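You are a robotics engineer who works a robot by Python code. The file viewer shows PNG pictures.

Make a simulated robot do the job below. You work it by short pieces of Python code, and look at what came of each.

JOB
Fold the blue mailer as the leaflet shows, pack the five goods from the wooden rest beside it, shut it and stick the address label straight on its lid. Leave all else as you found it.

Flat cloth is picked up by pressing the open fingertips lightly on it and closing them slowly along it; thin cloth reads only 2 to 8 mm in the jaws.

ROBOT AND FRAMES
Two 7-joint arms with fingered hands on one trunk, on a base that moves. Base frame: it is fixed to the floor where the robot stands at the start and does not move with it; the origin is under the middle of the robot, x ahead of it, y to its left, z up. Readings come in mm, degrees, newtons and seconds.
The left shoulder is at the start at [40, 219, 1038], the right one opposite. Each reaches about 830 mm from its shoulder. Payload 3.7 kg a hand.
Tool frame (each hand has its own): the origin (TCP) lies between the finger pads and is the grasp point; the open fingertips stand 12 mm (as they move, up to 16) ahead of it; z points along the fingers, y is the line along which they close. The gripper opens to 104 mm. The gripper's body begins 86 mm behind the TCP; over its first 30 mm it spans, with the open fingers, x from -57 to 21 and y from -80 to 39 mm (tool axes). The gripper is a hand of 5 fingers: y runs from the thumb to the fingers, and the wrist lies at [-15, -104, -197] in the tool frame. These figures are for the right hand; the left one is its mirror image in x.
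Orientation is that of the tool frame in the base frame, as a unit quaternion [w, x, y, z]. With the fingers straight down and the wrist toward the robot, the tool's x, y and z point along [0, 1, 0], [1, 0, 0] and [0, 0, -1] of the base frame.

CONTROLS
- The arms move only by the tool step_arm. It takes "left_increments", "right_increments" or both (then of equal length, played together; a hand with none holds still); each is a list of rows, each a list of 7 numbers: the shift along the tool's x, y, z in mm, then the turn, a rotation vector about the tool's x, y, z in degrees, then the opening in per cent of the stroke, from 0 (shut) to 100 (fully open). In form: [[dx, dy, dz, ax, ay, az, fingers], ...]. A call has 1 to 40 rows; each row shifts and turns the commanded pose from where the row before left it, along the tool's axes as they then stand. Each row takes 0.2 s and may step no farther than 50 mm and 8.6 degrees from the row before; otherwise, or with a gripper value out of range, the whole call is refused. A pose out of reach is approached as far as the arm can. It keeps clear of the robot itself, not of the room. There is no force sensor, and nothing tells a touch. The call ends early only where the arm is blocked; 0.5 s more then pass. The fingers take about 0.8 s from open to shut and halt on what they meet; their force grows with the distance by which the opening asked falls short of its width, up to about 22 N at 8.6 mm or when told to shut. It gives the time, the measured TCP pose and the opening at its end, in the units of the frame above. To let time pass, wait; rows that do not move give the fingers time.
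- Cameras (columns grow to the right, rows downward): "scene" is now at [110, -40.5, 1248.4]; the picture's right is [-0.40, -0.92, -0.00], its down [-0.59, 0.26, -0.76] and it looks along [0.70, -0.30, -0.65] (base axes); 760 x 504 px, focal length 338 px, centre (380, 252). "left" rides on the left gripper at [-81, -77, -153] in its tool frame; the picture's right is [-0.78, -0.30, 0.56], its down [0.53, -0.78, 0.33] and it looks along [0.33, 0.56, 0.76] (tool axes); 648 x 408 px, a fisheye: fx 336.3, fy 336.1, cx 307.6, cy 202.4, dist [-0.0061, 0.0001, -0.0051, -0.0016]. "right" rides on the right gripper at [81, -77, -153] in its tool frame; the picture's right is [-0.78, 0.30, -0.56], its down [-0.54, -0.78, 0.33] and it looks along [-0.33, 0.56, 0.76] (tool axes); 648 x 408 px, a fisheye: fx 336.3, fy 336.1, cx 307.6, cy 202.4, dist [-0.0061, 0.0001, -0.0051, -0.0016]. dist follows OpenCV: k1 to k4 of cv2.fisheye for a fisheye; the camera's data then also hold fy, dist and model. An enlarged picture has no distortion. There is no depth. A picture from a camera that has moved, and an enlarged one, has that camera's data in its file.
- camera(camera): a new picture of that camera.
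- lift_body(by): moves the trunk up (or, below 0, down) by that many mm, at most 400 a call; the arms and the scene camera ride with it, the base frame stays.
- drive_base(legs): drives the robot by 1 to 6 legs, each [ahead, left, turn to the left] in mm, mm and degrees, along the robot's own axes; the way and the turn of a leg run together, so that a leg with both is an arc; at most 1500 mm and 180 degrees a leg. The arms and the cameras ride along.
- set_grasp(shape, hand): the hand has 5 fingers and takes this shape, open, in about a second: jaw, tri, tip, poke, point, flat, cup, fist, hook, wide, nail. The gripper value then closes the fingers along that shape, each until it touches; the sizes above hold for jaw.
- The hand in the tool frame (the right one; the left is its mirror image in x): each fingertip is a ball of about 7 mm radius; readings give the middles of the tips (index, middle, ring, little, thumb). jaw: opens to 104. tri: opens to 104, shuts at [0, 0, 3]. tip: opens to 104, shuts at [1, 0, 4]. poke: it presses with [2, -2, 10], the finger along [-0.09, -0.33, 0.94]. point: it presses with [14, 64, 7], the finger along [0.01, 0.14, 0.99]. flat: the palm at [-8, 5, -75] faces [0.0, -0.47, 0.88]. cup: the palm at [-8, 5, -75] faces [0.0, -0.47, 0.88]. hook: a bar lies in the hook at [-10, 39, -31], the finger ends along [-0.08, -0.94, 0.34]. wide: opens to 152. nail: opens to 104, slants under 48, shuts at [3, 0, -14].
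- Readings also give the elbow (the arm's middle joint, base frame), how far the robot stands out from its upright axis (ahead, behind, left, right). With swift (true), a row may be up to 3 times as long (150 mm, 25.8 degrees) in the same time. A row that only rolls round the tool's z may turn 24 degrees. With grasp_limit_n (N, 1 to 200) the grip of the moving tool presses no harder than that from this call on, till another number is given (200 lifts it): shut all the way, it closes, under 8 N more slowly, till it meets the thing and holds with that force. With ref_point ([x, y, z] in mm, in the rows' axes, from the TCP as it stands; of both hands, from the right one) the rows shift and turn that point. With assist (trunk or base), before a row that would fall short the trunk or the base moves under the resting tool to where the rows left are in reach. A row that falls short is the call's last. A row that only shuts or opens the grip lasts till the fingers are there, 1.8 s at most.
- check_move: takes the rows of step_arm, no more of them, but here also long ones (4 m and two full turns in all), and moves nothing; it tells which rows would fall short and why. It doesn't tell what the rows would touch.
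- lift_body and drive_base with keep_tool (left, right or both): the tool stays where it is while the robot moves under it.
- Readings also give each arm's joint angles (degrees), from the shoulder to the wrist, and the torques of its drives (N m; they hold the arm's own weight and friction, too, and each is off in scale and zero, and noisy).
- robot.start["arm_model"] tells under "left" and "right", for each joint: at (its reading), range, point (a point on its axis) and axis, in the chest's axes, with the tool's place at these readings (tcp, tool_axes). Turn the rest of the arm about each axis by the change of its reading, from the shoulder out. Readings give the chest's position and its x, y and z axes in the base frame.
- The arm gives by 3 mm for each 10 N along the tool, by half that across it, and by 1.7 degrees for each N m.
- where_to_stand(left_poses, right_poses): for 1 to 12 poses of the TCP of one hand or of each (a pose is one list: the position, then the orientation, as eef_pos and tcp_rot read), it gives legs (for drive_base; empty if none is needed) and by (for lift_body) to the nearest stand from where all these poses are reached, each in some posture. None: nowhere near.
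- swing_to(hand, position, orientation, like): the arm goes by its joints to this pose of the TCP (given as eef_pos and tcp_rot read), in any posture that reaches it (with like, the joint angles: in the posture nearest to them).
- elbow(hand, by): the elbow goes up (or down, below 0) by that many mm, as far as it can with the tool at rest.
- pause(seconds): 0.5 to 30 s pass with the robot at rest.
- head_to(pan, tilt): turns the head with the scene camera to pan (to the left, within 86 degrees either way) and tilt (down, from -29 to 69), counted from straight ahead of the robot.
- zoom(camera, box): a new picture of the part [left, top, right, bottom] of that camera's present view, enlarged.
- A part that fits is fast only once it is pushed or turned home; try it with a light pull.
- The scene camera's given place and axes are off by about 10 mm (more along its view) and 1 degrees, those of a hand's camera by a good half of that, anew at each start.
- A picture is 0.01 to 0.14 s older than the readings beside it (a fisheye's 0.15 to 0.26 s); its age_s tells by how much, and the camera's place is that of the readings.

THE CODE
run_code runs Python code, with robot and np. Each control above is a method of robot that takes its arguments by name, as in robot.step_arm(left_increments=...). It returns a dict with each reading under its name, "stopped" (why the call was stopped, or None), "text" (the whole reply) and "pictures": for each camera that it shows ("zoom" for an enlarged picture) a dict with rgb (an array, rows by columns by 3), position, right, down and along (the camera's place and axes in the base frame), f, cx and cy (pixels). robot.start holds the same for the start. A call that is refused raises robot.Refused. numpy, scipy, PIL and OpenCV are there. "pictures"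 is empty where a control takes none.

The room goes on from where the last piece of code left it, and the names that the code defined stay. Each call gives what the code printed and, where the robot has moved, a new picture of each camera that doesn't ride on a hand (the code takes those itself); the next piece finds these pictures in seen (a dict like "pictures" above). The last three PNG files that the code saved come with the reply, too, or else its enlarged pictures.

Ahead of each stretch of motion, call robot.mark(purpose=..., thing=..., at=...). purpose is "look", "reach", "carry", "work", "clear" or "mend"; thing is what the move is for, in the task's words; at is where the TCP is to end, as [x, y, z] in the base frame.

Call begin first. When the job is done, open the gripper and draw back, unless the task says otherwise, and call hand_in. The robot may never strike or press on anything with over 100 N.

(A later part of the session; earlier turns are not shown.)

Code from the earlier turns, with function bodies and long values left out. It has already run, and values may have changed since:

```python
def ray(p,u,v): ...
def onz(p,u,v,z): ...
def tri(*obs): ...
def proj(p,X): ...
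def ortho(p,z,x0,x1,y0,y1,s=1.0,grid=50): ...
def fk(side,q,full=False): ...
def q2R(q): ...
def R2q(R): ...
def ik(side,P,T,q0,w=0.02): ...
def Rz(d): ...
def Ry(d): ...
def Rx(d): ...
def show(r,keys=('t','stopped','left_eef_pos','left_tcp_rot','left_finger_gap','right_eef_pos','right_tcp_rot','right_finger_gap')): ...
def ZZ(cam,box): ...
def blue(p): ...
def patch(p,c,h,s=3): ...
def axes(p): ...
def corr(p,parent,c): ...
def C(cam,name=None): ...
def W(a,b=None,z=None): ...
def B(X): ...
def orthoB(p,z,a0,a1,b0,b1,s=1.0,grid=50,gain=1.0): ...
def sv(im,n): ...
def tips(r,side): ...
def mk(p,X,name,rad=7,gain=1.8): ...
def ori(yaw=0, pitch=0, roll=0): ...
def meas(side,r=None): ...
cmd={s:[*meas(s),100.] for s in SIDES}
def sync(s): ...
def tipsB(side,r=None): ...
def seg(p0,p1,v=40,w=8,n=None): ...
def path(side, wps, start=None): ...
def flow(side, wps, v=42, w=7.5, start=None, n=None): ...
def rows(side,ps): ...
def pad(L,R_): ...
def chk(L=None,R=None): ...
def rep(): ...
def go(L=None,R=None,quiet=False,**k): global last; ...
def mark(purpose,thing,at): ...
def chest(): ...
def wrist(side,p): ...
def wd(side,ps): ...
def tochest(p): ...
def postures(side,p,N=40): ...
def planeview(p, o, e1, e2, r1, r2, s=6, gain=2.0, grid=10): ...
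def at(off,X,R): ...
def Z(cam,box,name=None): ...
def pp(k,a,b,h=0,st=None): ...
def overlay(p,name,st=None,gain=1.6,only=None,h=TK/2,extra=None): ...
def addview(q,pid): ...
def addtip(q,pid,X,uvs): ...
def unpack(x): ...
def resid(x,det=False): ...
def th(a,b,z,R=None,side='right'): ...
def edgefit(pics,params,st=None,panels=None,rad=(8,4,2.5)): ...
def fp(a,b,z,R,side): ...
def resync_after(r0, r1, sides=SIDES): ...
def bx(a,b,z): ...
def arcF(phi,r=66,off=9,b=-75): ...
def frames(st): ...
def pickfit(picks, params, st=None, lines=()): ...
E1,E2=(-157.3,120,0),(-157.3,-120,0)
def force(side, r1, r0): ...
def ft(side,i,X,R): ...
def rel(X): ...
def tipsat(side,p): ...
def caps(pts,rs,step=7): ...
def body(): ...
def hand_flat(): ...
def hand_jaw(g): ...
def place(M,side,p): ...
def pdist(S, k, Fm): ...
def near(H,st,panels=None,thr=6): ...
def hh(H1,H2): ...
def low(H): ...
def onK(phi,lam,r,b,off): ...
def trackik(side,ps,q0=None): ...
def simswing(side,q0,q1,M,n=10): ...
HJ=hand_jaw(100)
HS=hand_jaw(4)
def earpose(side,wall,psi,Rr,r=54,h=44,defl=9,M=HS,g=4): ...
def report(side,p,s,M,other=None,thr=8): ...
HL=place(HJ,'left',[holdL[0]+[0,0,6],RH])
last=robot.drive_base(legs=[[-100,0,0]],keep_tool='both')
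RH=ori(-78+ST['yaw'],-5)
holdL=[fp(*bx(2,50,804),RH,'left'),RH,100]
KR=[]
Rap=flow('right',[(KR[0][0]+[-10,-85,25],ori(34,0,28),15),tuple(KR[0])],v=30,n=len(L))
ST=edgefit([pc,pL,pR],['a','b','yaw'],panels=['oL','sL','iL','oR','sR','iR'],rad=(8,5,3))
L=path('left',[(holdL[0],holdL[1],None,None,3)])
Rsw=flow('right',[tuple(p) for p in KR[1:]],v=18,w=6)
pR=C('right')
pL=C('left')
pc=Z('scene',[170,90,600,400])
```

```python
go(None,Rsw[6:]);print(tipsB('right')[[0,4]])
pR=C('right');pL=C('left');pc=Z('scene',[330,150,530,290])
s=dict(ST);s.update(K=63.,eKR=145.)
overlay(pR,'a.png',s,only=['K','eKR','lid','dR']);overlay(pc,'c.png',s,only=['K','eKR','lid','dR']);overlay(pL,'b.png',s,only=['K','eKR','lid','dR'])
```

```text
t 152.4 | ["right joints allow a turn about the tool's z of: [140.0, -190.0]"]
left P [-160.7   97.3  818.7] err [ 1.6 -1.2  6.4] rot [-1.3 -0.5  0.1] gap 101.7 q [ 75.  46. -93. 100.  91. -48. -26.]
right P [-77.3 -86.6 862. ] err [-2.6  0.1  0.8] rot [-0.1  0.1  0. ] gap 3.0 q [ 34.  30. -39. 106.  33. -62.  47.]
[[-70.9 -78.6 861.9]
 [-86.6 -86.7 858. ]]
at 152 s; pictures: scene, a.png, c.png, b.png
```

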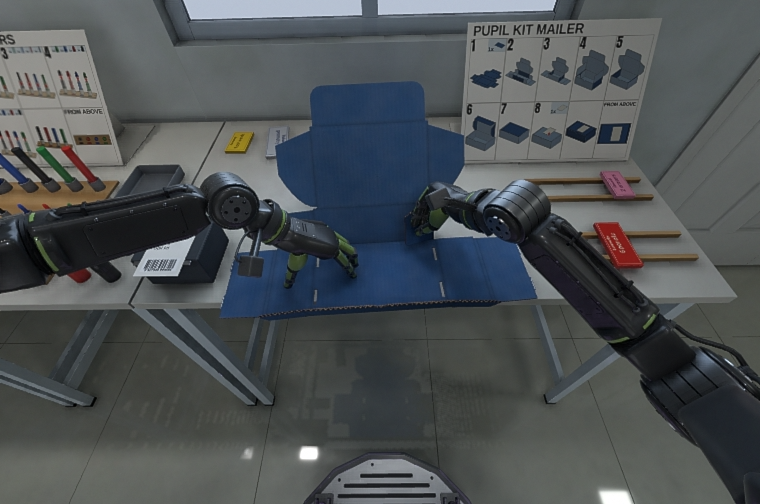

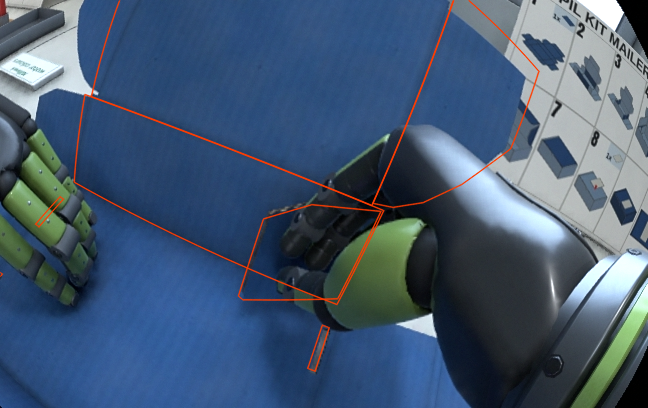

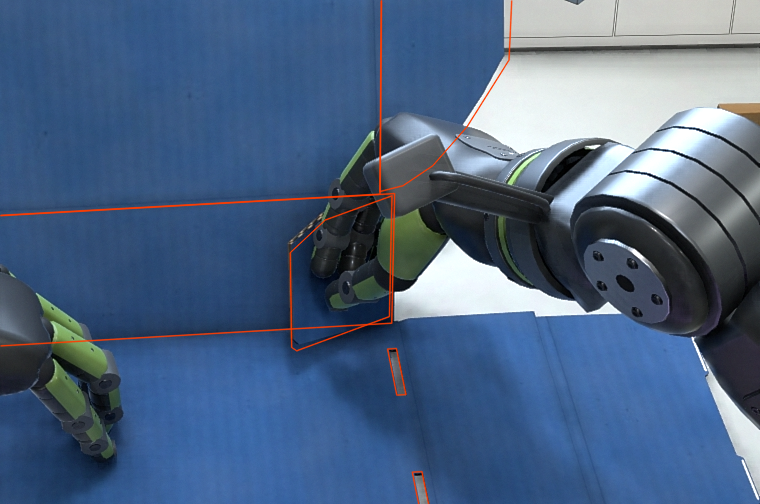

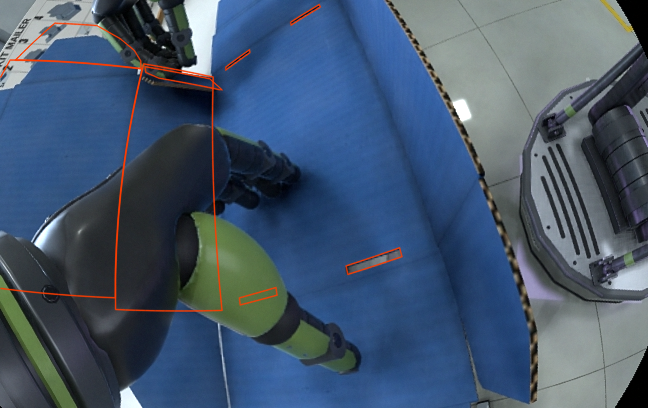

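```python
ST.update(eKR=76.)
HL=place(HJ,'left',meas('left'))
FR=[]
for psi,yaw,pit,rol,h in [(-20,35,25,0,50),(0,35,25,0,50),(25,40,22,0,50),(50,45,18,0,50),(75,48,12,0,48),(100,42,6,0,48),(125,34,0,0,48),(140,28,-3,0,48),(151,25,-5,0,48)]:
    p,s,e=earpose('right','F',psi,ori(yaw,pit,rol),h=h,r=52);FR.append(p);print(psi,end='');report('right',p,s,HS,HL)
Rrel=flow('right',[tuple(KR[6]),tuple(KR[5]),([-112,-175,862],ori(22,5,28)),([-205,-255,860],ori(33,15,10)),([-285,-235,838],ori(35,23,0)),tuple(FR[0])],v=30,w=7)
for p in Rrel:report('right',p,ST,HS)
Rsw=flow('right',[tuple(p) for p in FR[1:]],v=18,w=6,start=Rrel[-1])
chk(None,Rrel+Rsw)
```

```text
-20   [-299. -169.  823.] [240.] (8, 'thumb') [(-0.0, 'eFR', 'little', [-144, -186], 'out'), (3.7, 'eFR', 'ring', [-151, -171], 'out')] (222, 'index', 'index')
0   [-275. -191.  833.] [253.] (17, 'thumb') [(-0.0, 'eFR', 'ring', [-142, -189], 'out'), (6.8, 'eFR', 'little', [-140, -195], 'out'), (7.7, 'eFR', 'middle', [-151, -172], 'out')] (228, 'index', 'index')
25   [-236. -198.  849.] [280.] (35, 'thumb') [(0.0, 'eFR', 'ring', [-140, -195], 'out'), (1.0, 'eFR', 'middle', [-144, -185], 'out'), (1.2, 'eFR', 'index', [-152, -169], 'out')] (220, 'index', 'index')
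50   [-208. -192.  859.] [307.] (44, 'thumb') [(0.0, 'eFR', 'index', [-149, -175], 'out'), (4.3, 'eFR', 'middle', [-142, -191], 'out')] (207, 'index', 'index')
75   [-189. -176.  865.] [327.] (52, 'thumb') [(0.0, 'eFR', 'index', [-144, -185], 'out')] (187, 'index', 'index')
100   [-183. -146.  872.] [323.] (60, 'thumb') [(0.0, 'eFR', 'index', [-138, -195], 'out')] (156, 'index', 'index')
125   [-195. -113.  871.] [317.] (59, 'index') [(0.0, 'eFR', 'index', [-124, -181], 'out'), (5.2, 'eFR', 'thumb', [-131, -163], 'out')] (125, 'index', 'index')
140   [-205. -100.  867.] [315.] (55, 'index') [(0.0, 'eFR', 'thumb', [-132, -163], 'out'), (1.1, 'eFR', 'index', [-123, -181], 'out')] (114, 'index', 'index')
151   [-211.  -95.  865.] [315.] (52, 'index') [(-0.0, 'eFR', 'thumb', [-133, -163], 'out'), (5.0, 'eFR', 'index', [-122, -180], 'out')] (109, 'index', 'index')
   [ -89. -111.  866.] [399.] (45, 'ring') [(-8.3, 'eKR', 'ring', [121, -154], 'out'), (-6.4, 'eKR', 'middle', [152, -152], 'in')] 
   [ -93. -133.  864.] [411.] (41, 'ring') [(-8.6, 'eKR', 'index', [148, -160], 'in'), (-6.7, 'eKR', 'thumb', [126, -194], 'in'), (-6.0, 'eKR', 'middle', [121, -164], 'out')] 
   [-100. -152.  863.] [415.] (41, 'ring') [(-4.2, 'eKR', 'index', [125, -177], 'out'), (-0.0, 'eKR', 'thumb', [115, -195], 'out')] 
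   [-110. -171.  862.] [417.] (42, 'ring') [] 
   [-124. -193.  862.] [403.] (43, 'ring') [] 
   [-144. -217.  861.] [384.] (45, 'ring') [] 
   [-167. -239.  861.] [363.] (47, 'ring') [] 
   [-192. -253.  860.] [340.] (47, 'thumb') [] 
   [-218. -254.  859.] [314.] (45, 'thumb') [] 
   [-249. -249.  852.] [284.] (37, 'thumb') [] 
   [-276. -241.  842.] [262.] (28, 'thumb') [] 
   [-289. -228.  835.] [253.] (20, 'thumb') [] 
   [-296. -203.  829.] [245.] (14, 'thumb') [] 
   [-299. -169.  823.] [240.] (8, 'thumb') [] 
check 27 : every row is in reach
right fingertips at the last pose, as now bent (base frame): [[407.0, -478.0, 862.0], [413.0, -494.0, 863.0], [419.0, -509.0, 866.0], [426.0, -524.0, 877.0], [392.0, -489.0, 864.0]]
at 152 s; pictures: scene
```

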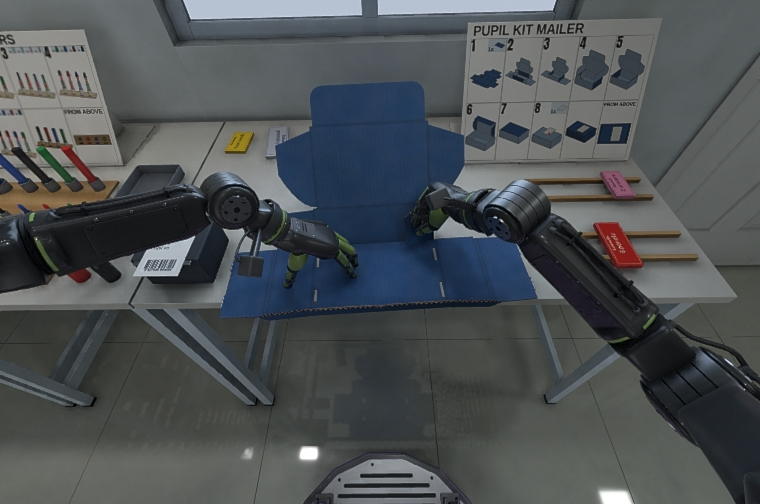

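```python
FR=[]
for psi,yaw,pit,rol,h,r_ in [(-12,35,25,0,50,50),(5,36,25,0,50,48),(28,42,24,0,48,46),(52,50,22,0,46,45),(76,55,18,0,44,45),(100,50,10,0,44,46),(125,38,2,0,46,49),(140,28,-3,0,48,52),(151,25,-5,0,48,52)]:
    p,s,e=earpose('right','F',psi,ori(yaw,pit,rol),h=h,r=r_);FR.append(p);print(psi,end='');report('right',p,s,HS,HL)
Rrel=flow('right',[tuple(KR[6]),tuple(KR[5]),([-112,-175,862],ori(22,5,28)),([-205,-255,860],ori(33,15,10)),([-283,-232,838],ori(35,23,0)),tuple(FR[0])],v=32,w=7)
Rsw=flow('right',[tuple(p) for p in FR[1:]],v=18,w=6,start=Rrel[-1])
chk(None,Rrel+Rsw)
mark('reach','front right ear of the mailer',Rrel[-1][0]);go(None,Rrel,quiet=True)
mark('work','front right ear of the mailer',Rsw[-1][0]);go(None,Rsw)
pR=C('right');pL=C('left');pc=Z('scene',[330,170,560,340])
s=dict(ST);s.update(F=60.,eFR=147.)
on=['K','eKR','F','eFR']
overlay(pR,'a.png',s,only=on);overlay(pc,'c.png',s,only=on);overlay(pL,'b.png',s,only=on)
```

```text
-12   [-289. -177.  827.] [244.] (12, 'thumb') [(-0.0, 'eFR', 'little', [-140, -195], 'out'), (0.4, 'eFR', 'ring', [-148, -178], 'out')] (223, 'index', 'index')
5   [-269. -190.  836.] [256.] (21, 'thumb') [(-0.0, 'eFR', 'ring', [-143, -188], 'out'), (6.7, 'eFR', 'little', [-140, -195], 'out'), (6.9, 'eFR', 'middle', [-150, -174], 'out')] (225, 'index', 'index')
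28   [-237. -194.  847.] [286.] (32, 'thumb') [(0.0, 'eFR', 'ring', [-140, -195], 'out'), (2.7, 'eFR', 'middle', [-147, -179], 'out'), (3.9, 'eFR', 'index', [-152, -164], 'out')] (217, 'index', 'index')
52   [-210. -187.  854.] [320.] (39, 'thumb') [(0.0, 'eFR', 'index', [-152, -170], 'out'), (3.7, 'eFR', 'middle', [-145, -184], 'out'), (6.0, 'eFR', 'ring', [-140, -195], 'out')] (203, 'index', 'index')
76   [-193. -174.  859.] [339.] (45, 'thumb') [(-0.0, 'eFR', 'index', [-148, -178], 'out')] (186, 'index', 'index')
100   [-186. -149.  866.] [331.] (53, 'thumb') [(0.0, 'eFR', 'index', [-142, -190], 'out')] (159, 'index', 'index')
125   [-195. -115.  868.] [316.] (56, 'middle') [(0.0, 'eFR', 'index', [-122, -178], 'out'), (6.4, 'eFR', 'thumb', [-128, -160], 'out')] (127, 'index', 'index')
140   [-205. -100.  867.] [315.] (55, 'index') [(0.0, 'eFR', 'thumb', [-132, -163], 'out'), (1.1, 'eFR', 'index', [-123, -181], 'out')] (114, 'index', 'index')
151   [-211.  -95.  865.] [315.] (52, 'index') [(-0.0, 'eFR', 'thumb', [-133, -163], 'out'), (5.0, 'eFR', 'index', [-122, -180], 'out')] (109, 'index', 'index')
check 26 : every row is in reach
right fingertips at the last pose, as now bent (base frame): [[407.0, -479.0, 862.0], [413.0, -495.0, 863.0], [419.0, -510.0, 866.0], [426.0, -524.0, 878.0], [392.0, -490.0, 865.0]]
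t 158.8 | ["right joints allow a turn about the tool's z of: [110.0, -220.0]"]
left P [-160.7   97.2  818.7] err [ 1.6 -1.3  6.4] rot [-1.2 -0.6 -0. ] gap 101.7 q [ 75.  45. -93. 100.  91. -47. -26.]
right P [-213.5  -92.6  866.7] err [-2.7  2.   2. ] rot [ 0.1 -0.1 -0.2] gap 4.9 q [ 45.  34. -56. 126.  38. -92.  44.]
at 159 s; pictures: scene, a.png, c.png, b.png
```

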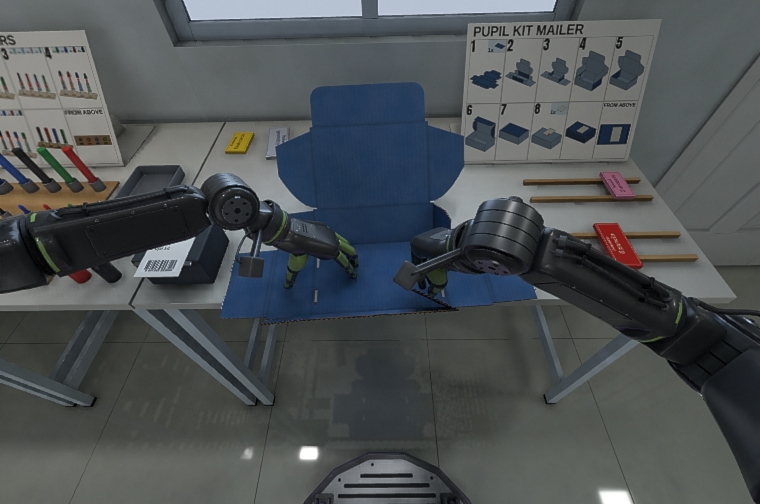

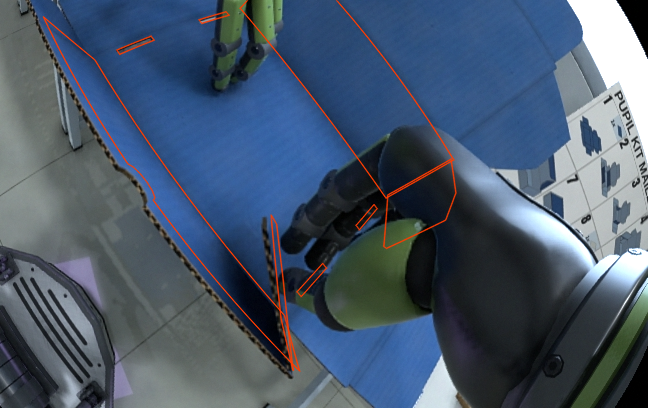

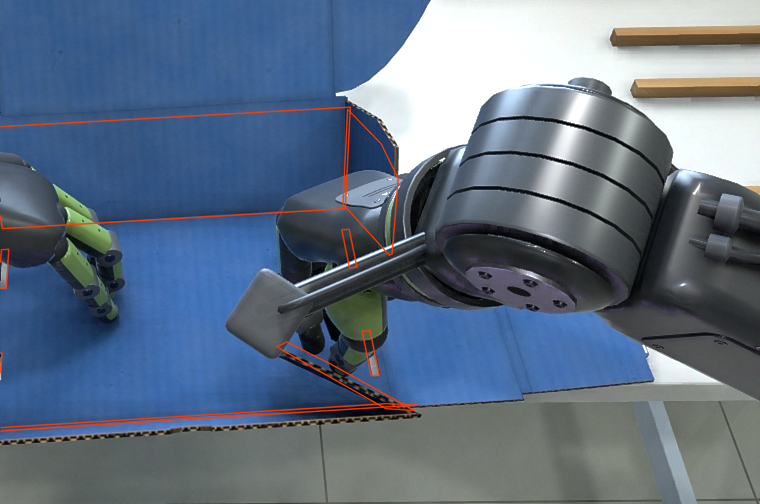

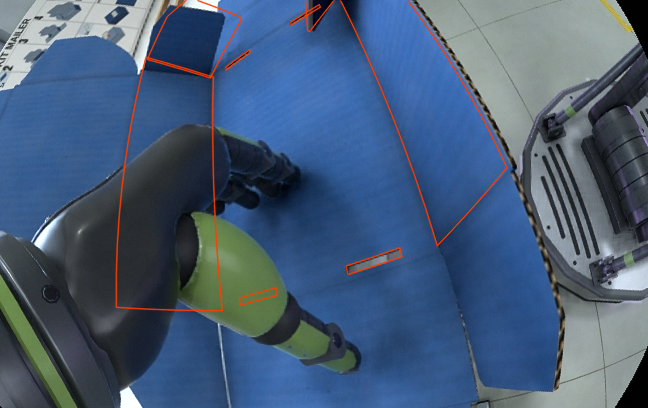

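```python
s=pickfit([(pL,'K',(156,-120,1.5),(146,58)),(pc,'K',(156,-120,1.5),(346,98)),(pL,'eKR',(85,-195,1.5),(223,13)),(pc,'eKR',(139.6,-195,1.5),(396,148))],['K','eKR'],st=s)
s=pickfit([(pR,'F',(-157,-120,0),(291,377)),(pc,'F',(-157,-120,0),(419,418)),(pR,'eFR',(-139.6,-195,0),(268,232))],['F','eFR'],st=s,lines=[(pL,'F',E1,E2,(470,84)),(pR,'F',E1,E2,(190,268))])
pz=Z('left',[120,0,340,130]);overlay(pz,'b.png',s,only=on)
```

```text
{'K': 60.1, 'eKR': 75.0} [-3.3  9.2  0.1  1.6  4.4 -0.1  0.6  2.5]
{'F': 56.8, 'eFR': 149.5} [-0.9 -0.6 -1.1 -1.1 -0.2 -1.7  2.3 -0. ]
at 159 s; pictures: b.png
```

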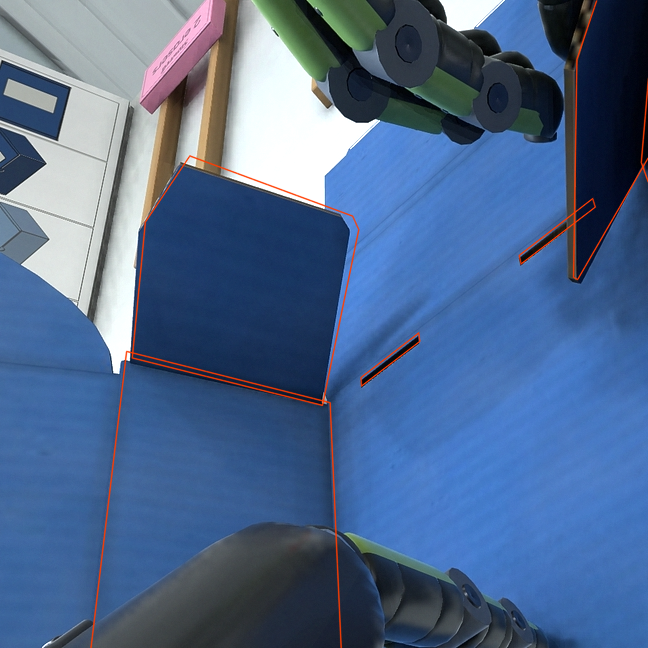

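```python
ST.update(K=61.,eKR=73.,F=60.,eFR=73.)
RHr=ori(65,0);holdR=[bx(0,-38,809.5),RHr,10]
HR=place(hand_jaw(10),'right',[holdR[0]+[0,0,5],RHr]);print(near(HR,ST,thr=20),hh(HR,HL),wd('right',[holdR]))
KL=[];FL=[]
for psi,yaw,pit,rol,h in [(-14,28,0,40,54),(3,26,0,42,52),(27,20,0,44,48),(50,14,0,44,45),(75,10,2,42,44),(100,10,5,36,44),(125,10,8,30,44),(140,10,10,26,44),(153,10,10,24,44)]:
    p,s,e=earpose('left','K',psi,ori(-yaw,pit,-rol),h=h,defl=11 if psi<90 else 3,r=52);KL.append(p);print(psi,end='');report('left',p,s,HS,HR)
for psi,yaw,pit,rol,h,r_ in [(-14,35,25,0,50,50),(5,36,25,0,50,48),(28,42,24,0,48,46),(52,50,22,0,46,45),(76,55,18,0,44,45),(100,50,10,0,44,46),(125,38,2,0,46,49),(140,28,-3,0,48,52),(150,25,-5,0,48,52)]:
    p,s,e=earpose('left','F',psi,ori(-yaw,pit,-rol),h=h,r=r_,defl=11 if psi<90 else 3);FL.append(p);print(psi,end='');report('left',p,s,HS,HR)
```

```text
[(-0.6, 'base', 'middle', [16, -32], 'in'), (-0.3, 'base', 'index', [1, -24], 'in'), (0.2, 'base', 'thumb', [-6, -50], 'in'), (3.2, 'base', 'ring', [31, -39], 'in'), (15.9, 'base', 'little', [44, -46], 'in')] (39, 'index', 'index') [437.]
-14   [ -6. 166. 828.] [588.] (2, 'little') [(0.0, 'eKL', 'thumb', [141, 193], 'out')] (192, 'index', 'ring')
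3   [-28. 176. 837.] [566.] (10, 'little') [(0.0, 'eKL', 'thumb', [140, 195], 'out')] (190, 'index', 'ring')
27   [-63. 174. 851.] [516.] (22, 'little') [(0.0, 'eKL', 'thumb', [133, 195], 'out')] (175, 'index', 'index')
50   [-86. 161. 857.] [472.] (28, 'little') [(0.0, 'eKL', 'thumb', [119, 181], 'out'), (1.8, 'eKL', 'index', [129, 163], 'out')] (156, 'index', 'index')
75   [-95. 144. 863.] [436.] (36, 'little') [(0.0, 'eKL', 'index', [129, 164], 'out'), (4.5, 'eKL', 'thumb', [117, 180], 'out')] (139, 'index', 'index')
100   [-96. 124. 868.] [412.] (44, 'ring') [(0.0, 'eKL', 'index', [129, 166], 'out')] (121, 'index', 'index')
125   [-92. 103. 868.] [397.] (47, 'ring') [(-0.0, 'eKL', 'index', [130, 169], 'out'), (7.4, 'eKL', 'middle', [124, 155], 'out')] (102, 'thumb', 'index')
140   [-86.  90. 865.] [394.] (47, 'ring') [(-0.0, 'eKL', 'index', [130, 171], 'out'), (4.1, 'eKL', 'middle', [125, 155], 'out')] (92, 'thumb', 'index')
153   [-79.  81. 861.] [401.] (44, 'ring') [(-0.0, 'eKL', 'index', [151, 169], 'out'), (0.8, 'eKL', 'middle', [125, 157], 'out'), (2.8, 'eKL', 'ring', [146, 135], 'out')] (86, 'thumb', 'index')
-14   [-320.  138.  811.] [241.] (-4, 'thumb') [(-0.0, 'eFL', 'little', [-143, 188], 'out'), (3.3, 'eFL', 'ring', [-152, 170], 'out')] (206, 'index', 'index')
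5   [-298.  159.  826.] [248.] (10, 'thumb') [(-0.0, 'eFL', 'ring', [-144, 185], 'out'), (1.3, 'eFL', 'little', [-140, 195], 'out'), (7.8, 'eFL', 'middle', [-151, 171], 'out')] (203, 'index', 'index')
28   [-266.  169.  842.] [272.] (27, 'thumb') [(0.0, 'eFL', 'ring', [-140, 193], 'out'), (4.4, 'eFL', 'middle', [-147, 180], 'out'), (7.0, 'eFL', 'index', [-152, 165], 'out')] (189, 'index', 'index')
52   [-236.  164.  853.] [304.] (38, 'thumb') [(0.0, 'eFL', 'index', [-152, 170], 'out'), (1.5, 'eFL', 'middle', [-144, 186], 'out'), (3.1, 'eFL', 'ring', [-136, 195], 'out')] (169, 'index', 'index')
76   [-218.  152.  861.] [322.] (47, 'thumb') [(0.0, 'eFL', 'index', [-147, 179], 'out'), (6.6, 'eFL', 'middle', [-140, 194], 'out')] (149, 'index', 'index')
100   [-208.  128.  868.] [313.] (55, 'thumb') [(0.0, 'eFL', 'index', [-141, 191], 'out')] (117, 'index', 'index')
125   [-210.   94.  870.] [302.] (58, 'index') [(0.0, 'eFL', 'index', [-122, 177], 'out')] (83, 'index', 'index')
140   [-217.   77.  868.] [303.] (55, 'middle') [(0.0, 'eFL', 'index', [-123, 181], 'out'), (1.3, 'eFL', 'thumb', [-132, 162], 'out')] (71, 'index', 'index')
150   [-222.   71.  865.] [305.] (52, 'index') [(-0.0, 'eFL', 'thumb', [-132, 163], 'out'), (2.4, 'eFL', 'index', [-122, 181], 'out')] (68, 'index', 'index')
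at 159 s; pictures: none, as the robot has not moved
```

```python
OBS={'disp':([-192,303,800],[-22,450,873]),'water':([-8,295,800],[58,440,818]),'rails':([-122,-640,800],[122,-355,816]),'red':([-140,-525,800],[-20,-460,832]),'leaflet':([185,-660,800],[400,-210,1110]),'table':([-202,-660,770],[405,450,800.7])}
def obst(H,skip=()):
    best=(1e9,)
    for k,(lo,hi) in OBS.items():
        if k in skip:continue
        for n,S in H.items():
            d=(np.linalg.norm(np.maximum(0,np.maximum(np.array(lo)-S[:,:3],S[:,:3]-np.array(hi))),axis=1)-S[:,3]).min()
            if d<best[0]:best=(round(float(d)),k,n)
    return best
def report(side,p,s,M,other=None,thr=8):
    H=place(M,side,p);print('  ',p[0].round(0),wd(side,[p]),obst(H),obst(H,('table',)),near(H,s,thr=thr)[:3],hh(H,other) if other else '')
KL[0][0][2]+=7;KL[1][0][2]+=3
R_=flow('right',[([-188,-80,864],ori(38,-2),8),(holdR[0]+[0,0,22],RHr,10)],v=22,w=7)
R_+=path('right',[(holdR[0],None,None,8)],start=R_[-1])
L=flow('left',[(cmd['left'][0]+[0,8,35],None,85),([-150,200,895],ori(-60,0,-8),40),([-70,262,890],ori(-42,0,-22),12),([-12,235,856],ori(-32,0,-35),4),tuple(KL[0])],v=36)
for p in L:report('left',p,ST,hand_jaw(p[2]),HR)
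Lsw=flow('left',[tuple(p) for p in KL[1:]],v=18,w=6,start=L[-1])
for p in Lsw[:6]:print(obst(place(HS,'left',p),('table',)))
chk(L+Lsw,R_)
```

```text
[-162.  106.  846.] [418.] (29, 'table', 'index') (138, 'disp', 'thumb') [] (48, 'index', 'index')
   [-161.  127.  867.] [415.] (52, 'table', 'middle') (124, 'disp', 'thumb') [] (75, 'index', 'index')
   [-157.  161.  885.] [418.] (71, 'table', 'middle') (99, 'disp', 'thumb') [] (117, 'index', 'index')
   [-151.  194.  895.] [427.] (76, 'disp', 'thumb') (76, 'disp', 'thumb') [] (157, 'index', 'index')
   [-139.  219.  895.] [448.] (57, 'disp', 'thumb') (57, 'disp', 'thumb') [] (188, 'index', 'index')
   [-113.  244.  893.] [482.] (39, 'disp', 'thumb') (39, 'disp', 'thumb') [] (220, 'index', 'index')
   [-83. 260. 891.] [518.] (21, 'disp', 'little') (21, 'disp', 'little') [] (247, 'index', 'index')
   [-56. 260. 886.] [548.] (13, 'disp', 'little') (13, 'disp', 'little') [] (257, 'index', 'index')
   [-26. 249. 869.] [579.] (25, 'disp', 'thumb') (25, 'disp', 'thumb') [] (257, 'index', 'index')
   [-11. 232. 854.] [593.] (26, 'disp', 'thumb') (26, 'disp', 'thumb') [] (247, 'index', 'ring')
   [ -7. 204. 843.] [592.] (18, 'table', 'ring') (38, 'disp', 'thumb') [] (224, 'index', 'ring')
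   [ -6. 166. 835.] [586.] (9, 'table', 'little') (28, 'disp', 'wrist') [] (191, 'index', 'ring')
(23, 'disp', 'palm')
(21, 'disp', 'palm')
(24, 'disp', 'palm')
(28, 'disp', 'palm')
(37, 'disp', 'palm')
(54, 'disp', 'palm')
check 22 : every row is in reach
left fingertips at the last pose, as now bent (base frame): [[614.0, -353.0, 872.0], [620.0, -339.0, 864.0], [623.0, -323.0, 860.0], [624.0, -301.0, 871.0], [502.0, -320.0, 851.0]]
right fingertips at the last pose, as now bent (base frame): [[477.0, -437.0, 808.0], [491.0, -446.0, 808.0], [505.0, -455.0, 812.0], [519.0, -461.0, 824.0], [472.0, -457.0, 809.0]]
at 159 s; pictures: scene
```

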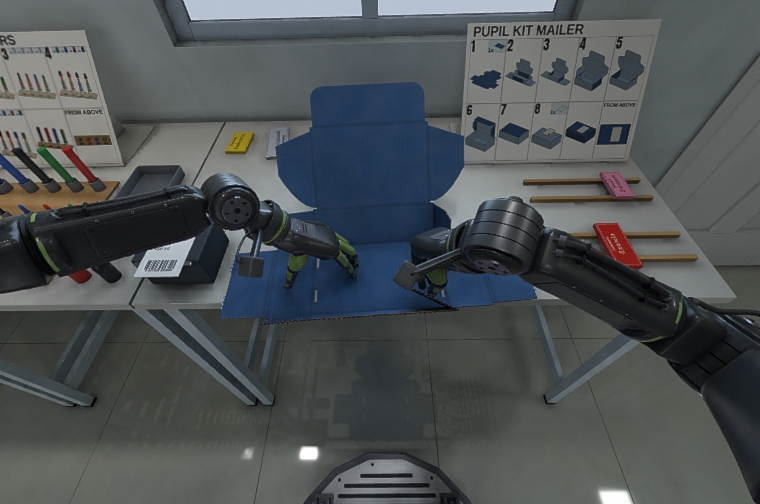

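```python
mark('work','base of the mailer',holdR[0]);go(None,R_);print(tipsB('right')[[0,1,4]])
L=flow('left',[(cmd['left'][0]+[0,8,35],None,85),([-150,200,897],ori(-60,0,-8),40),([-70,252,894],ori(-42,0,-22),12),([-12,230,858],ori(-32,0,-35),4),tuple(KL[0])],v=36)
mark('reach','back left ear of the mailer',L[-1][0]);go(L)
pR=C('right');pL=C('left');pc=Z('scene',[170,90,600,400])
ST=edgefit([pc,pL,pR],['a','b','yaw'],panels=['oL','sL','iL','oR','sR','iR'],rad=(8,5,3))
overlay(pR,'a.png');overlay(pc,'c.png');overlay(pL,'b.png',extra=tipsB('left'))
```

```text
t 160.8 | ["right joints allow a turn about the tool's z of: [100.0, -160.0]"]
left P [-161.1   97.6  818.8] err [ 1.2 -1.   6.5] rot [-1.2 -0.6 -0. ] gap 101.7 q [ 75.  45. -93. 100.  91. -47. -26.]
right P [-141.6  -43.8  815.3] err [-0.1  1.9  5.8] rot [-0.2 -0.3  0.1] gap 11.1 q [ 49.  29. -59.  98.  62. -64. -10.]
[[-141.6  -31.5  811.3]
 [-126.3  -37.8  811. ]
 [-148.3  -56.   812.6]]
t 163.8 | ["left joints allow a turn about the tool's z of: [10.0, -100.0]"]
left P [ -7.  165.8 834.9] err [-1.2 -0.3  0.2] rot [-0.1  0.1  0. ] gap 4.7 q [ 68.  33. -78.  43. 131. -58. -27.]
right P [-141.6  -43.6  815.4] err [-0.1  2.1  5.9] rot [-0.3 -0.2  0.1] gap 10.1 q [ 49.  29. -59.  98.  62. -65. -10.]
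{'a': -143.7, 'b': -7.8, 'yaw': 3.4} [123, 27, 29] res 0.44
at 164 s; pictures: scene, a.png, c.png, b.png
```

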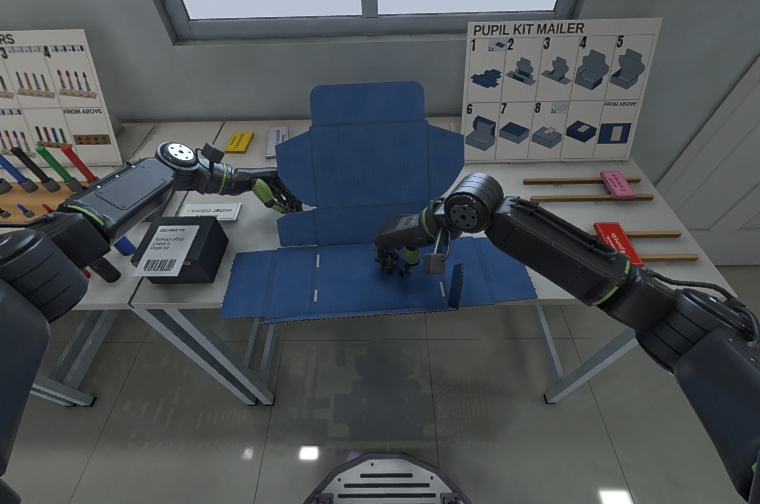

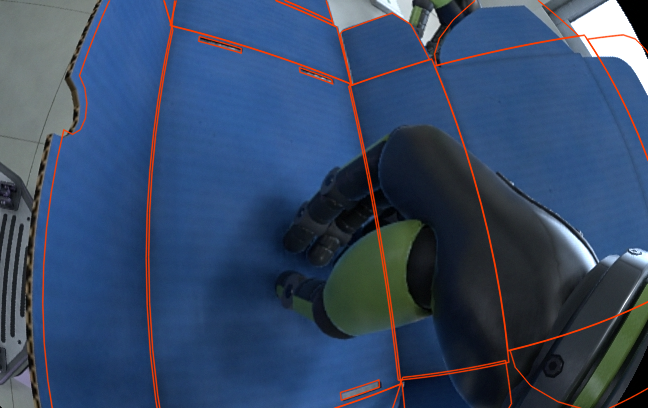

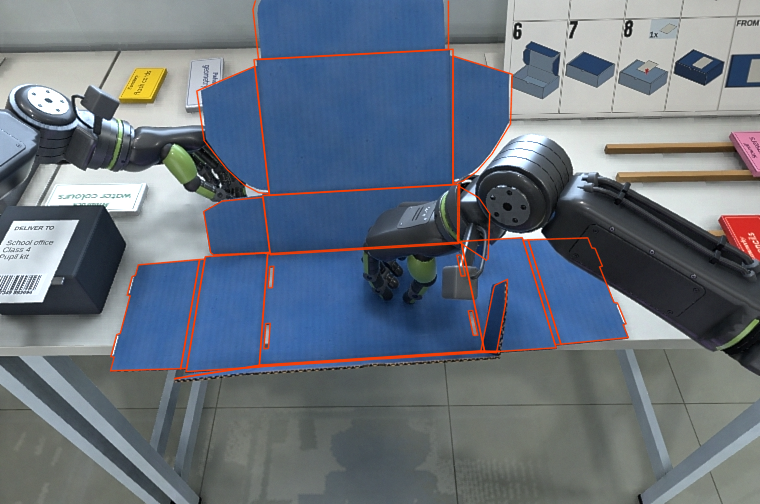

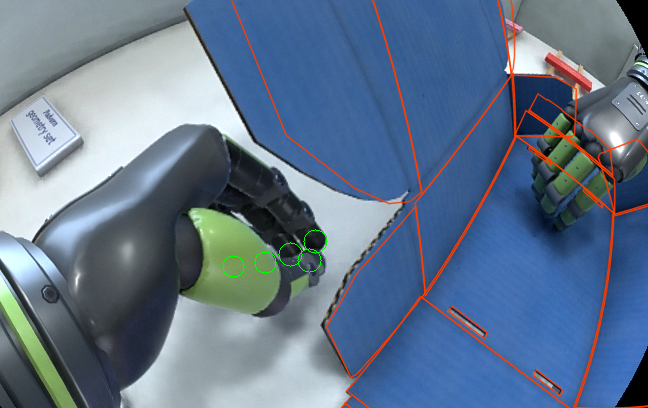

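```python
ST.update(F=57.,K=60.,lid=-9.)
KL=[]
for psi,yaw,pit,rol,h in [(3,26,0,42,53),(27,20,0,44,48),(50,14,0,44,45),(75,10,2,42,44),(100,10,5,36,44),(125,10,8,30,44),(140,10,10,26,44),(151,10,10,24,44)]:
    p,s,e=earpose('left','K',psi,ori(-yaw,pit,-rol),h=h,defl=11 if psi<90 else 1,r=52);KL.append(p)
KL[0][0][2]+=3
Lsw=flow('left',[tuple(p) for p in KL],v=18,w=6)
mark('work','back left ear of the mailer',Lsw[-1][0]);go(Lsw)
pR=C('right');pL=C('left');pc=Z('scene',[240,150,440,290])
s=dict(ST);s.update(K=59.,eKL=148.);on=['K','eKL','F','eFL']
overlay(pR,'a.png',s,only=on);overlay(pc,'c.png',s,only=on);overlay(pL,'b.png',s,only=on)
```

```text
t 166.5 | ["left joints allow a turn about the tool's z of: [360.0, -140.0]"]
left P [-80.   83.1 865.2] err [1.1 0.5 3.2] rot [-0.7 -0.1  0.1] gap 4.7 q [ 76.  49. -97. 107.  35. -35.  86.]
right P [-141.   -44.3  814.8] err [0.5 1.3 5.3] rot [-0.5 -0.3  0.1] gap 11.6 q [ 49.  29. -59.  98.  62. -65. -10.]
at 167 s; pictures: scene, a.png, c.png, b.png
```

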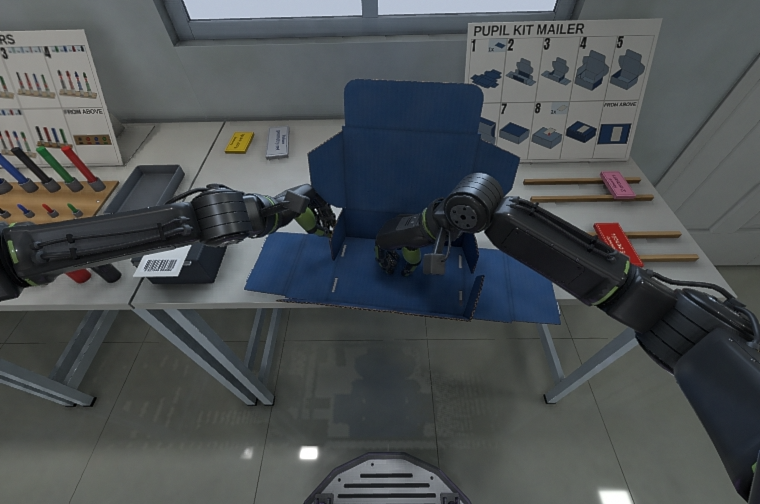

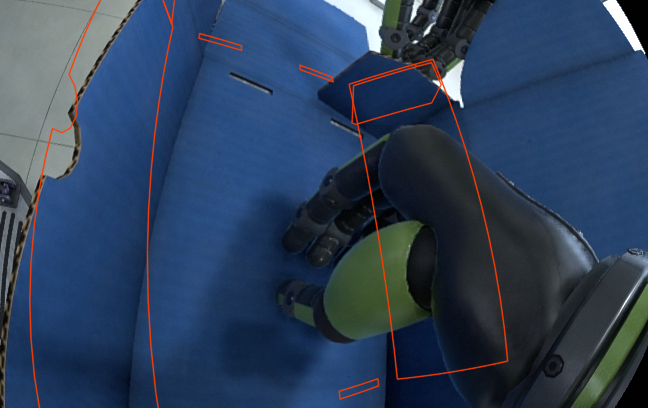

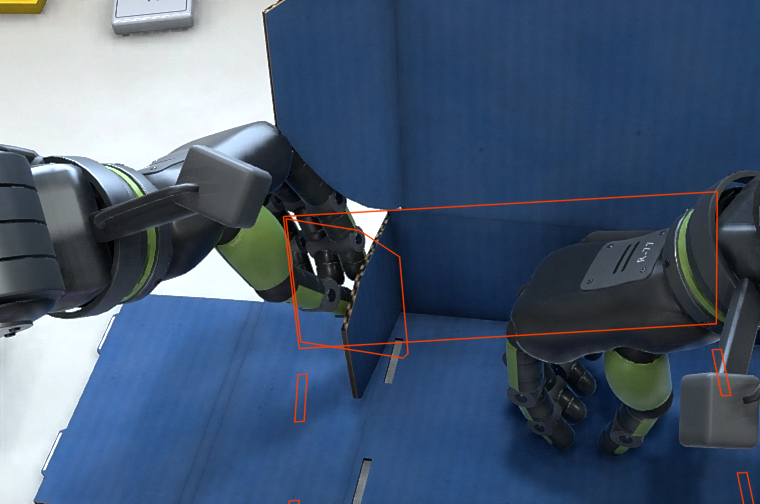

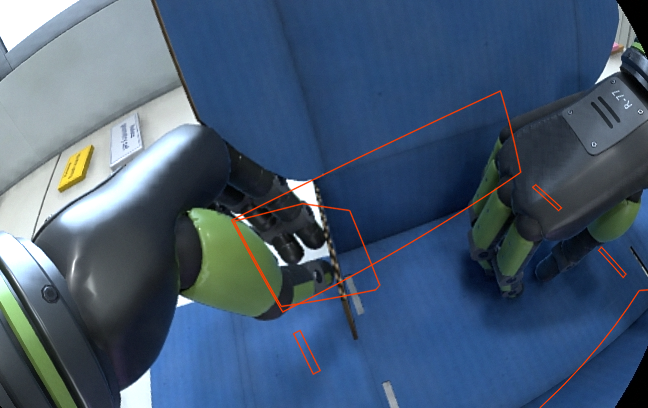

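```python
pc=Z('scene',[200,60,620,360])
s=dict(ST);s.update(a=-142.,b=-42.,yaw=-5.,K=72.,lid=0.,eKL=80.)
s=edgefit([pc,pR,pL],['a','b','yaw'],st=s,panels=['oL','sL','iL','oR','sR','iR'],rad=(14,8,4,3))
s=edgefit([pc,pL],['K','lid'],st=s,panels=['tuck','dR'],rad=(14,8,4))
overlay(pR,'a.png',s);overlay(pc,'c.png',s);overlay(pL,'b.png',s,extra=tipsB('left'))
print(near(place(HS,'left',meas('left')),s,thr=8))
```

```text
{'a': -140.3, 'b': -47.5, 'yaw': -7.9} [117, 19, 20] res 0.71
{'K': 82.0, 'lid': -7.2} [86, 18] res 0.93
[(-4.3, 'eKL', 'index', [139, 157], 'out'), (-3.0, 'eKL', 'thumb', [131, 176], 'out')]
at 167 s; pictures: a.png, c.png, b.png
```

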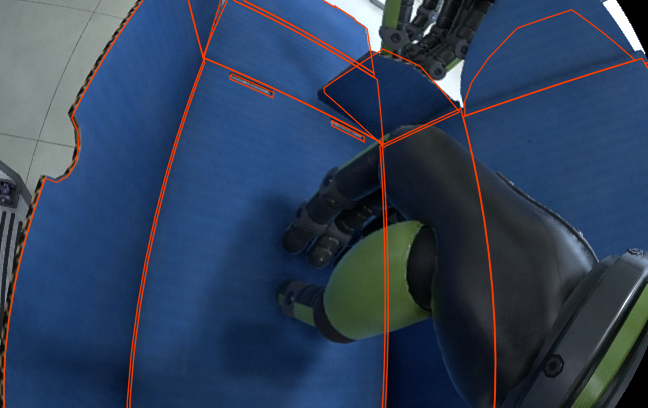

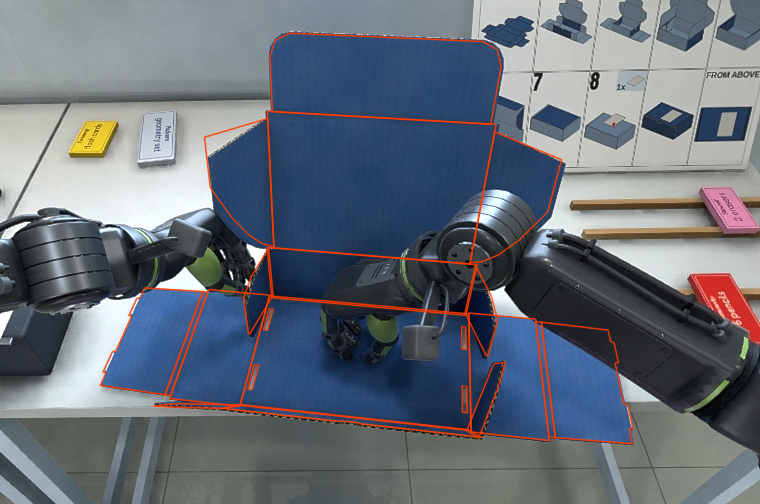

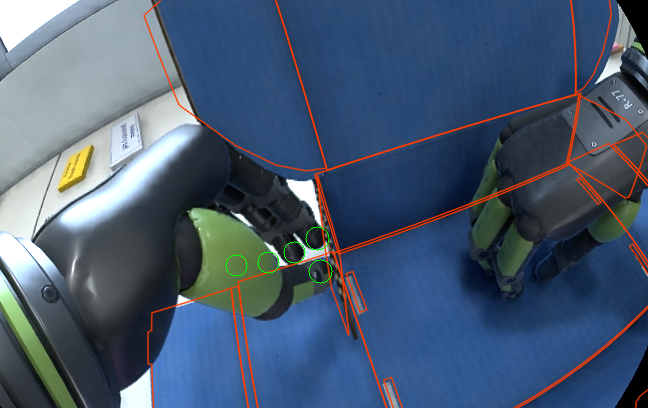

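```python
ST.update(a=s['a'],b=s['b'],yaw=s['yaw'],K=66.,lid=-6.)
HR=place(hand_jaw(10),'right',meas('right'))
KL=[]
for psi,yaw,pit,rol,h in [(55,22,22,44,42),(72,18,32,40,42),(92,16,32,34,42),(112,16,28,30,43),(130,16,22,27,44),(142,16,16,25,44),(152,16,14,24,44)]:
    p,s,e=earpose('left','K',psi,ori(-yaw,pit,-rol),h=h,defl=7,r=53);KL.append(p);print(psi,end='');report('left',p,s,HS,HR)
    print('      ',[(K,[x[:3] for x in near(place(HS,'left',p),{**s,'K':K,'lid':0,'dL':5},['dL','lid'],thr=60)[:1]]) for K in (70,80,88)])
```

```text
55   [-59. 107. 854.] [453.] (28, 'table', 'little') (30, 'disp', 'wrist') [(0.0, 'eKL', 'thumb', [114, 180], 'out'), (4.9, 'eKL', 'index', [128, 166], 'out')] (116, 'index', 'ring')
       [(70, [(34.4, 'dL', 'index')]), (80, [(25.9, 'dL', 'index')]), (88, [(24.2, 'dL', 'index')])]
72   [-70.  95. 859.] [409.] (36, 'table', 'little') (49, 'disp', 'wrist') [(-0.0, 'eKL', 'thumb', [113, 179], 'out'), (2.7, 'eKL', 'index', [129, 167], 'out')] (99, 'thumb', 'index')
       [(70, [(37.5, 'dL', 'index')]), (80, [(24.9, 'dL', 'index')]), (88, [(15.4, 'dL', 'index')])]
92   [-76.  77. 863.] [390.] (44, 'table', 'ring') (84, 'disp', 'wrist') [(-0.0, 'eKL', 'index', [130, 168], 'out'), (1.9, 'eKL', 'thumb', [112, 178], 'out')] (82, 'thumb', 'index')
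       [(70, [(36.7, 'dL', 'index')]), (80, [(22.1, 'dL', 'index')]), (88, [(10.0, 'dL', 'index')])]
112   [-75.  61. 866.] [389.] (48, 'table', 'ring') (106, 'disp', 'wrist') [(-0.0, 'eKL', 'index', [130, 169], 'out'), (6.9, 'eKL', 'thumb', [114, 178], 'out')] (68, 'thumb', 'ring')
       [(70, [(31.0, 'dL', 'middle')]), (80, [(17.2, 'dL', 'middle')]), (88, [(4.6, 'dL', 'middle')])]
130   [-71.  45. 866.] [398.] (49, 'table', 'ring') (128, 'disp', 'wrist') [(-0.0, 'eKL', 'index', [131, 170], 'out'), (7.7, 'eKL', 'middle', [125, 156], 'out')] (55, 'thumb', 'ring')
       [(70, [(19.1, 'dL', 'ring')]), (80, [(3.5, 'dL', 'ring')]), (88, [(-9.2, 'dL', 'ring')])]
142   [-67.  35. 864.] [412.] (47, 'table', 'ring') (146, 'disp', 'wrist') [(0.0, 'eKL', 'index', [130, 172], 'out'), (4.9, 'eKL', 'middle', [125, 156], 'out')] (47, 'thumb', 'ring')
       [(70, [(8.9, 'dL', 'ring')]), (80, [(-6.2, 'dL', 'ring')]), (88, [(-10.5, 'dL', 'ring')])]
152   [-62.  27. 861.] [421.] (44, 'table', 'ring') (156, 'disp', 'wrist') [(0.0, 'eKL', 'index', [130, 173], 'out'), (2.2, 'eKL', 'middle', [125, 157], 'out'), (6.8, 'eKL', 'ring', [124, 140], 'out')] (42, 'thumb', 'ring')
       [(70, [(1.9, 'dL', 'ring')]), (80, [(-9.7, 'dL', 'ring')]), (88, [(-11.2, 'dL', 'little')])]
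at 167 s; pictures: none, as the robot has not moved
```

```python
L=flow('left',[tuple(KL[0]),tuple(KL[1])],v=14,w=6)
R_=path('right',[(cmd['right'][0]+[0,0,-2.5],None,None,None,2)])
chk(L+flow('left',[tuple(p) for p in KL[2:]],v=16,w=5,start=L[-1]),R_)
mark('mend','back left ear of the mailer',L[-1][0]);go(L,R_)
pR=C('right');pL=C('left');pc=Z('scene',[200,60,620,360])
s=dict(ST);s.update(K=72.,eKL=72.)
s=edgefit([pc,pR,pL],['a','b','yaw'],st=s,panels=['oL','sL','iL','oR','sR','iR'],rad=(8,4,3))
s=edgefit([pc,pL],['K','lid'],st=s,panels=['tuck','dR'],rad=(14,8,4))
overlay(pc,'c.png',s);overlay(pL,'b.png',s,extra=tipsB('left'))
```

```text
check 13 : every row is in reach
left fingertips at the last pose, as now bent (base frame): [[574.0, -399.0, 864.0], [580.0, -384.0, 857.0], [587.0, -369.0, 854.0], [594.0, -351.0, 859.0], [557.0, -388.0, 859.0]]
right fingertips at the last pose, as now bent (base frame): [[478.0, -435.0, 805.0], [493.0, -444.0, 805.0], [507.0, -451.0, 809.0], [521.0, -458.0, 821.0], [470.0, -460.0, 806.0]]
t 168.4 | ["left joints allow a turn about the tool's z of: [320.0, -160.0]", "right joints allow a turn about the tool's z of: [100.0, -160.0]"]
left P [-70.3  95.5 860.1] err [-0.4  0.6  1.3] rot [-0.2  0.2  0.1] gap 3.3 q [ 30.  47. -50. 104.  16. -18.  80.]
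right P [-141.8  -46.4  814.5] err [-0.2 -0.8  7.5] rot [-0.3 -0.5  0.1] gap 10.9 q [ 49.  29. -59.  98.  61. -64. -10.]
{'a': -140.2, 'b': -47.7, 'yaw': -7.9} [102, 23, 23] res 0.41
{'K': 76.9, 'lid': -5.3} [101, 21] res 0.62
at 168 s; pictures: scene, c.png, b.png
```

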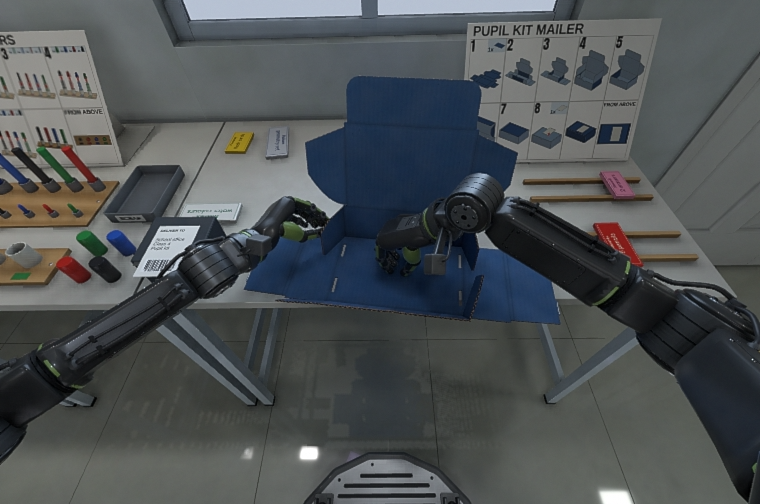

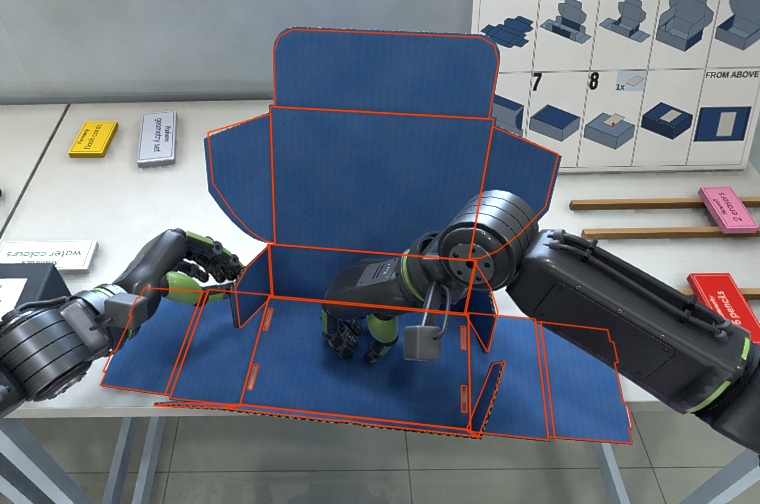

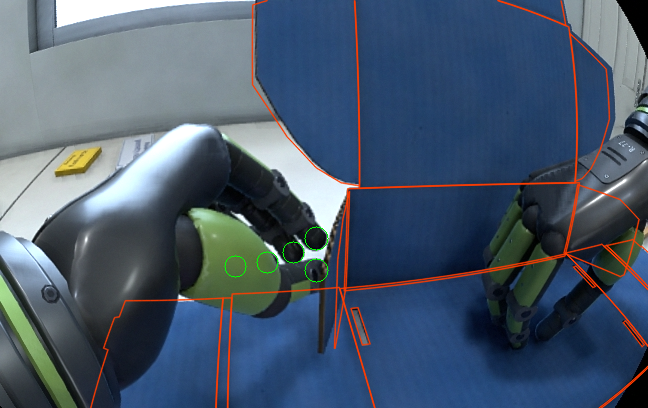

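```python
Lsw=flow('left',[tuple(p) for p in KL[2:]],v=15,w=5)
mark('work','back left ear of the mailer',Lsw[-1][0]);go(Lsw)
pR=C('right');pL=C('left');pc=Z('scene',[200,60,620,360])
s.update(K=62.,eKL=146.)
s=edgefit([pc,pR,pL],['a','b','yaw'],st=s,panels=['oL','sL','iL','oR','sR','iR'],rad=(8,4,3))
s=edgefit([pc,pL],['K','lid'],st=s,panels=['tuck','dR'],rad=(14,8,4))
overlay(pc,'c.png',s);overlay(pL,'b.png',s,only=on);overlay(pR,'a.png',s,only=on)
```

```text
t 170.9 | ["left joints allow a turn about the tool's z of: [20.0, -150.0]"]
left P [-61.5  28.3 861.8] err [0.6 1.  0.4] rot [-0.3  0.1 -0.3] gap 5.2 q [ 54.  38. -68. 100.  37. -44.  62.]
right P [-141.4  -44.6  814.7] err [0.1 1.1 7.7] rot [-0.2 -0.4 -0. ] gap 11.0 q [ 49.  29. -59.  98.  62. -64. -10.]
{'a': -140.5, 'b': -47.8, 'yaw': -7.9} [139, 21, 25] res 0.37
{'K': 60.5, 'lid': -12.7} [116, 41] res 0.31
at 171 s; pictures: scene, c.png, b.png, a.png
```

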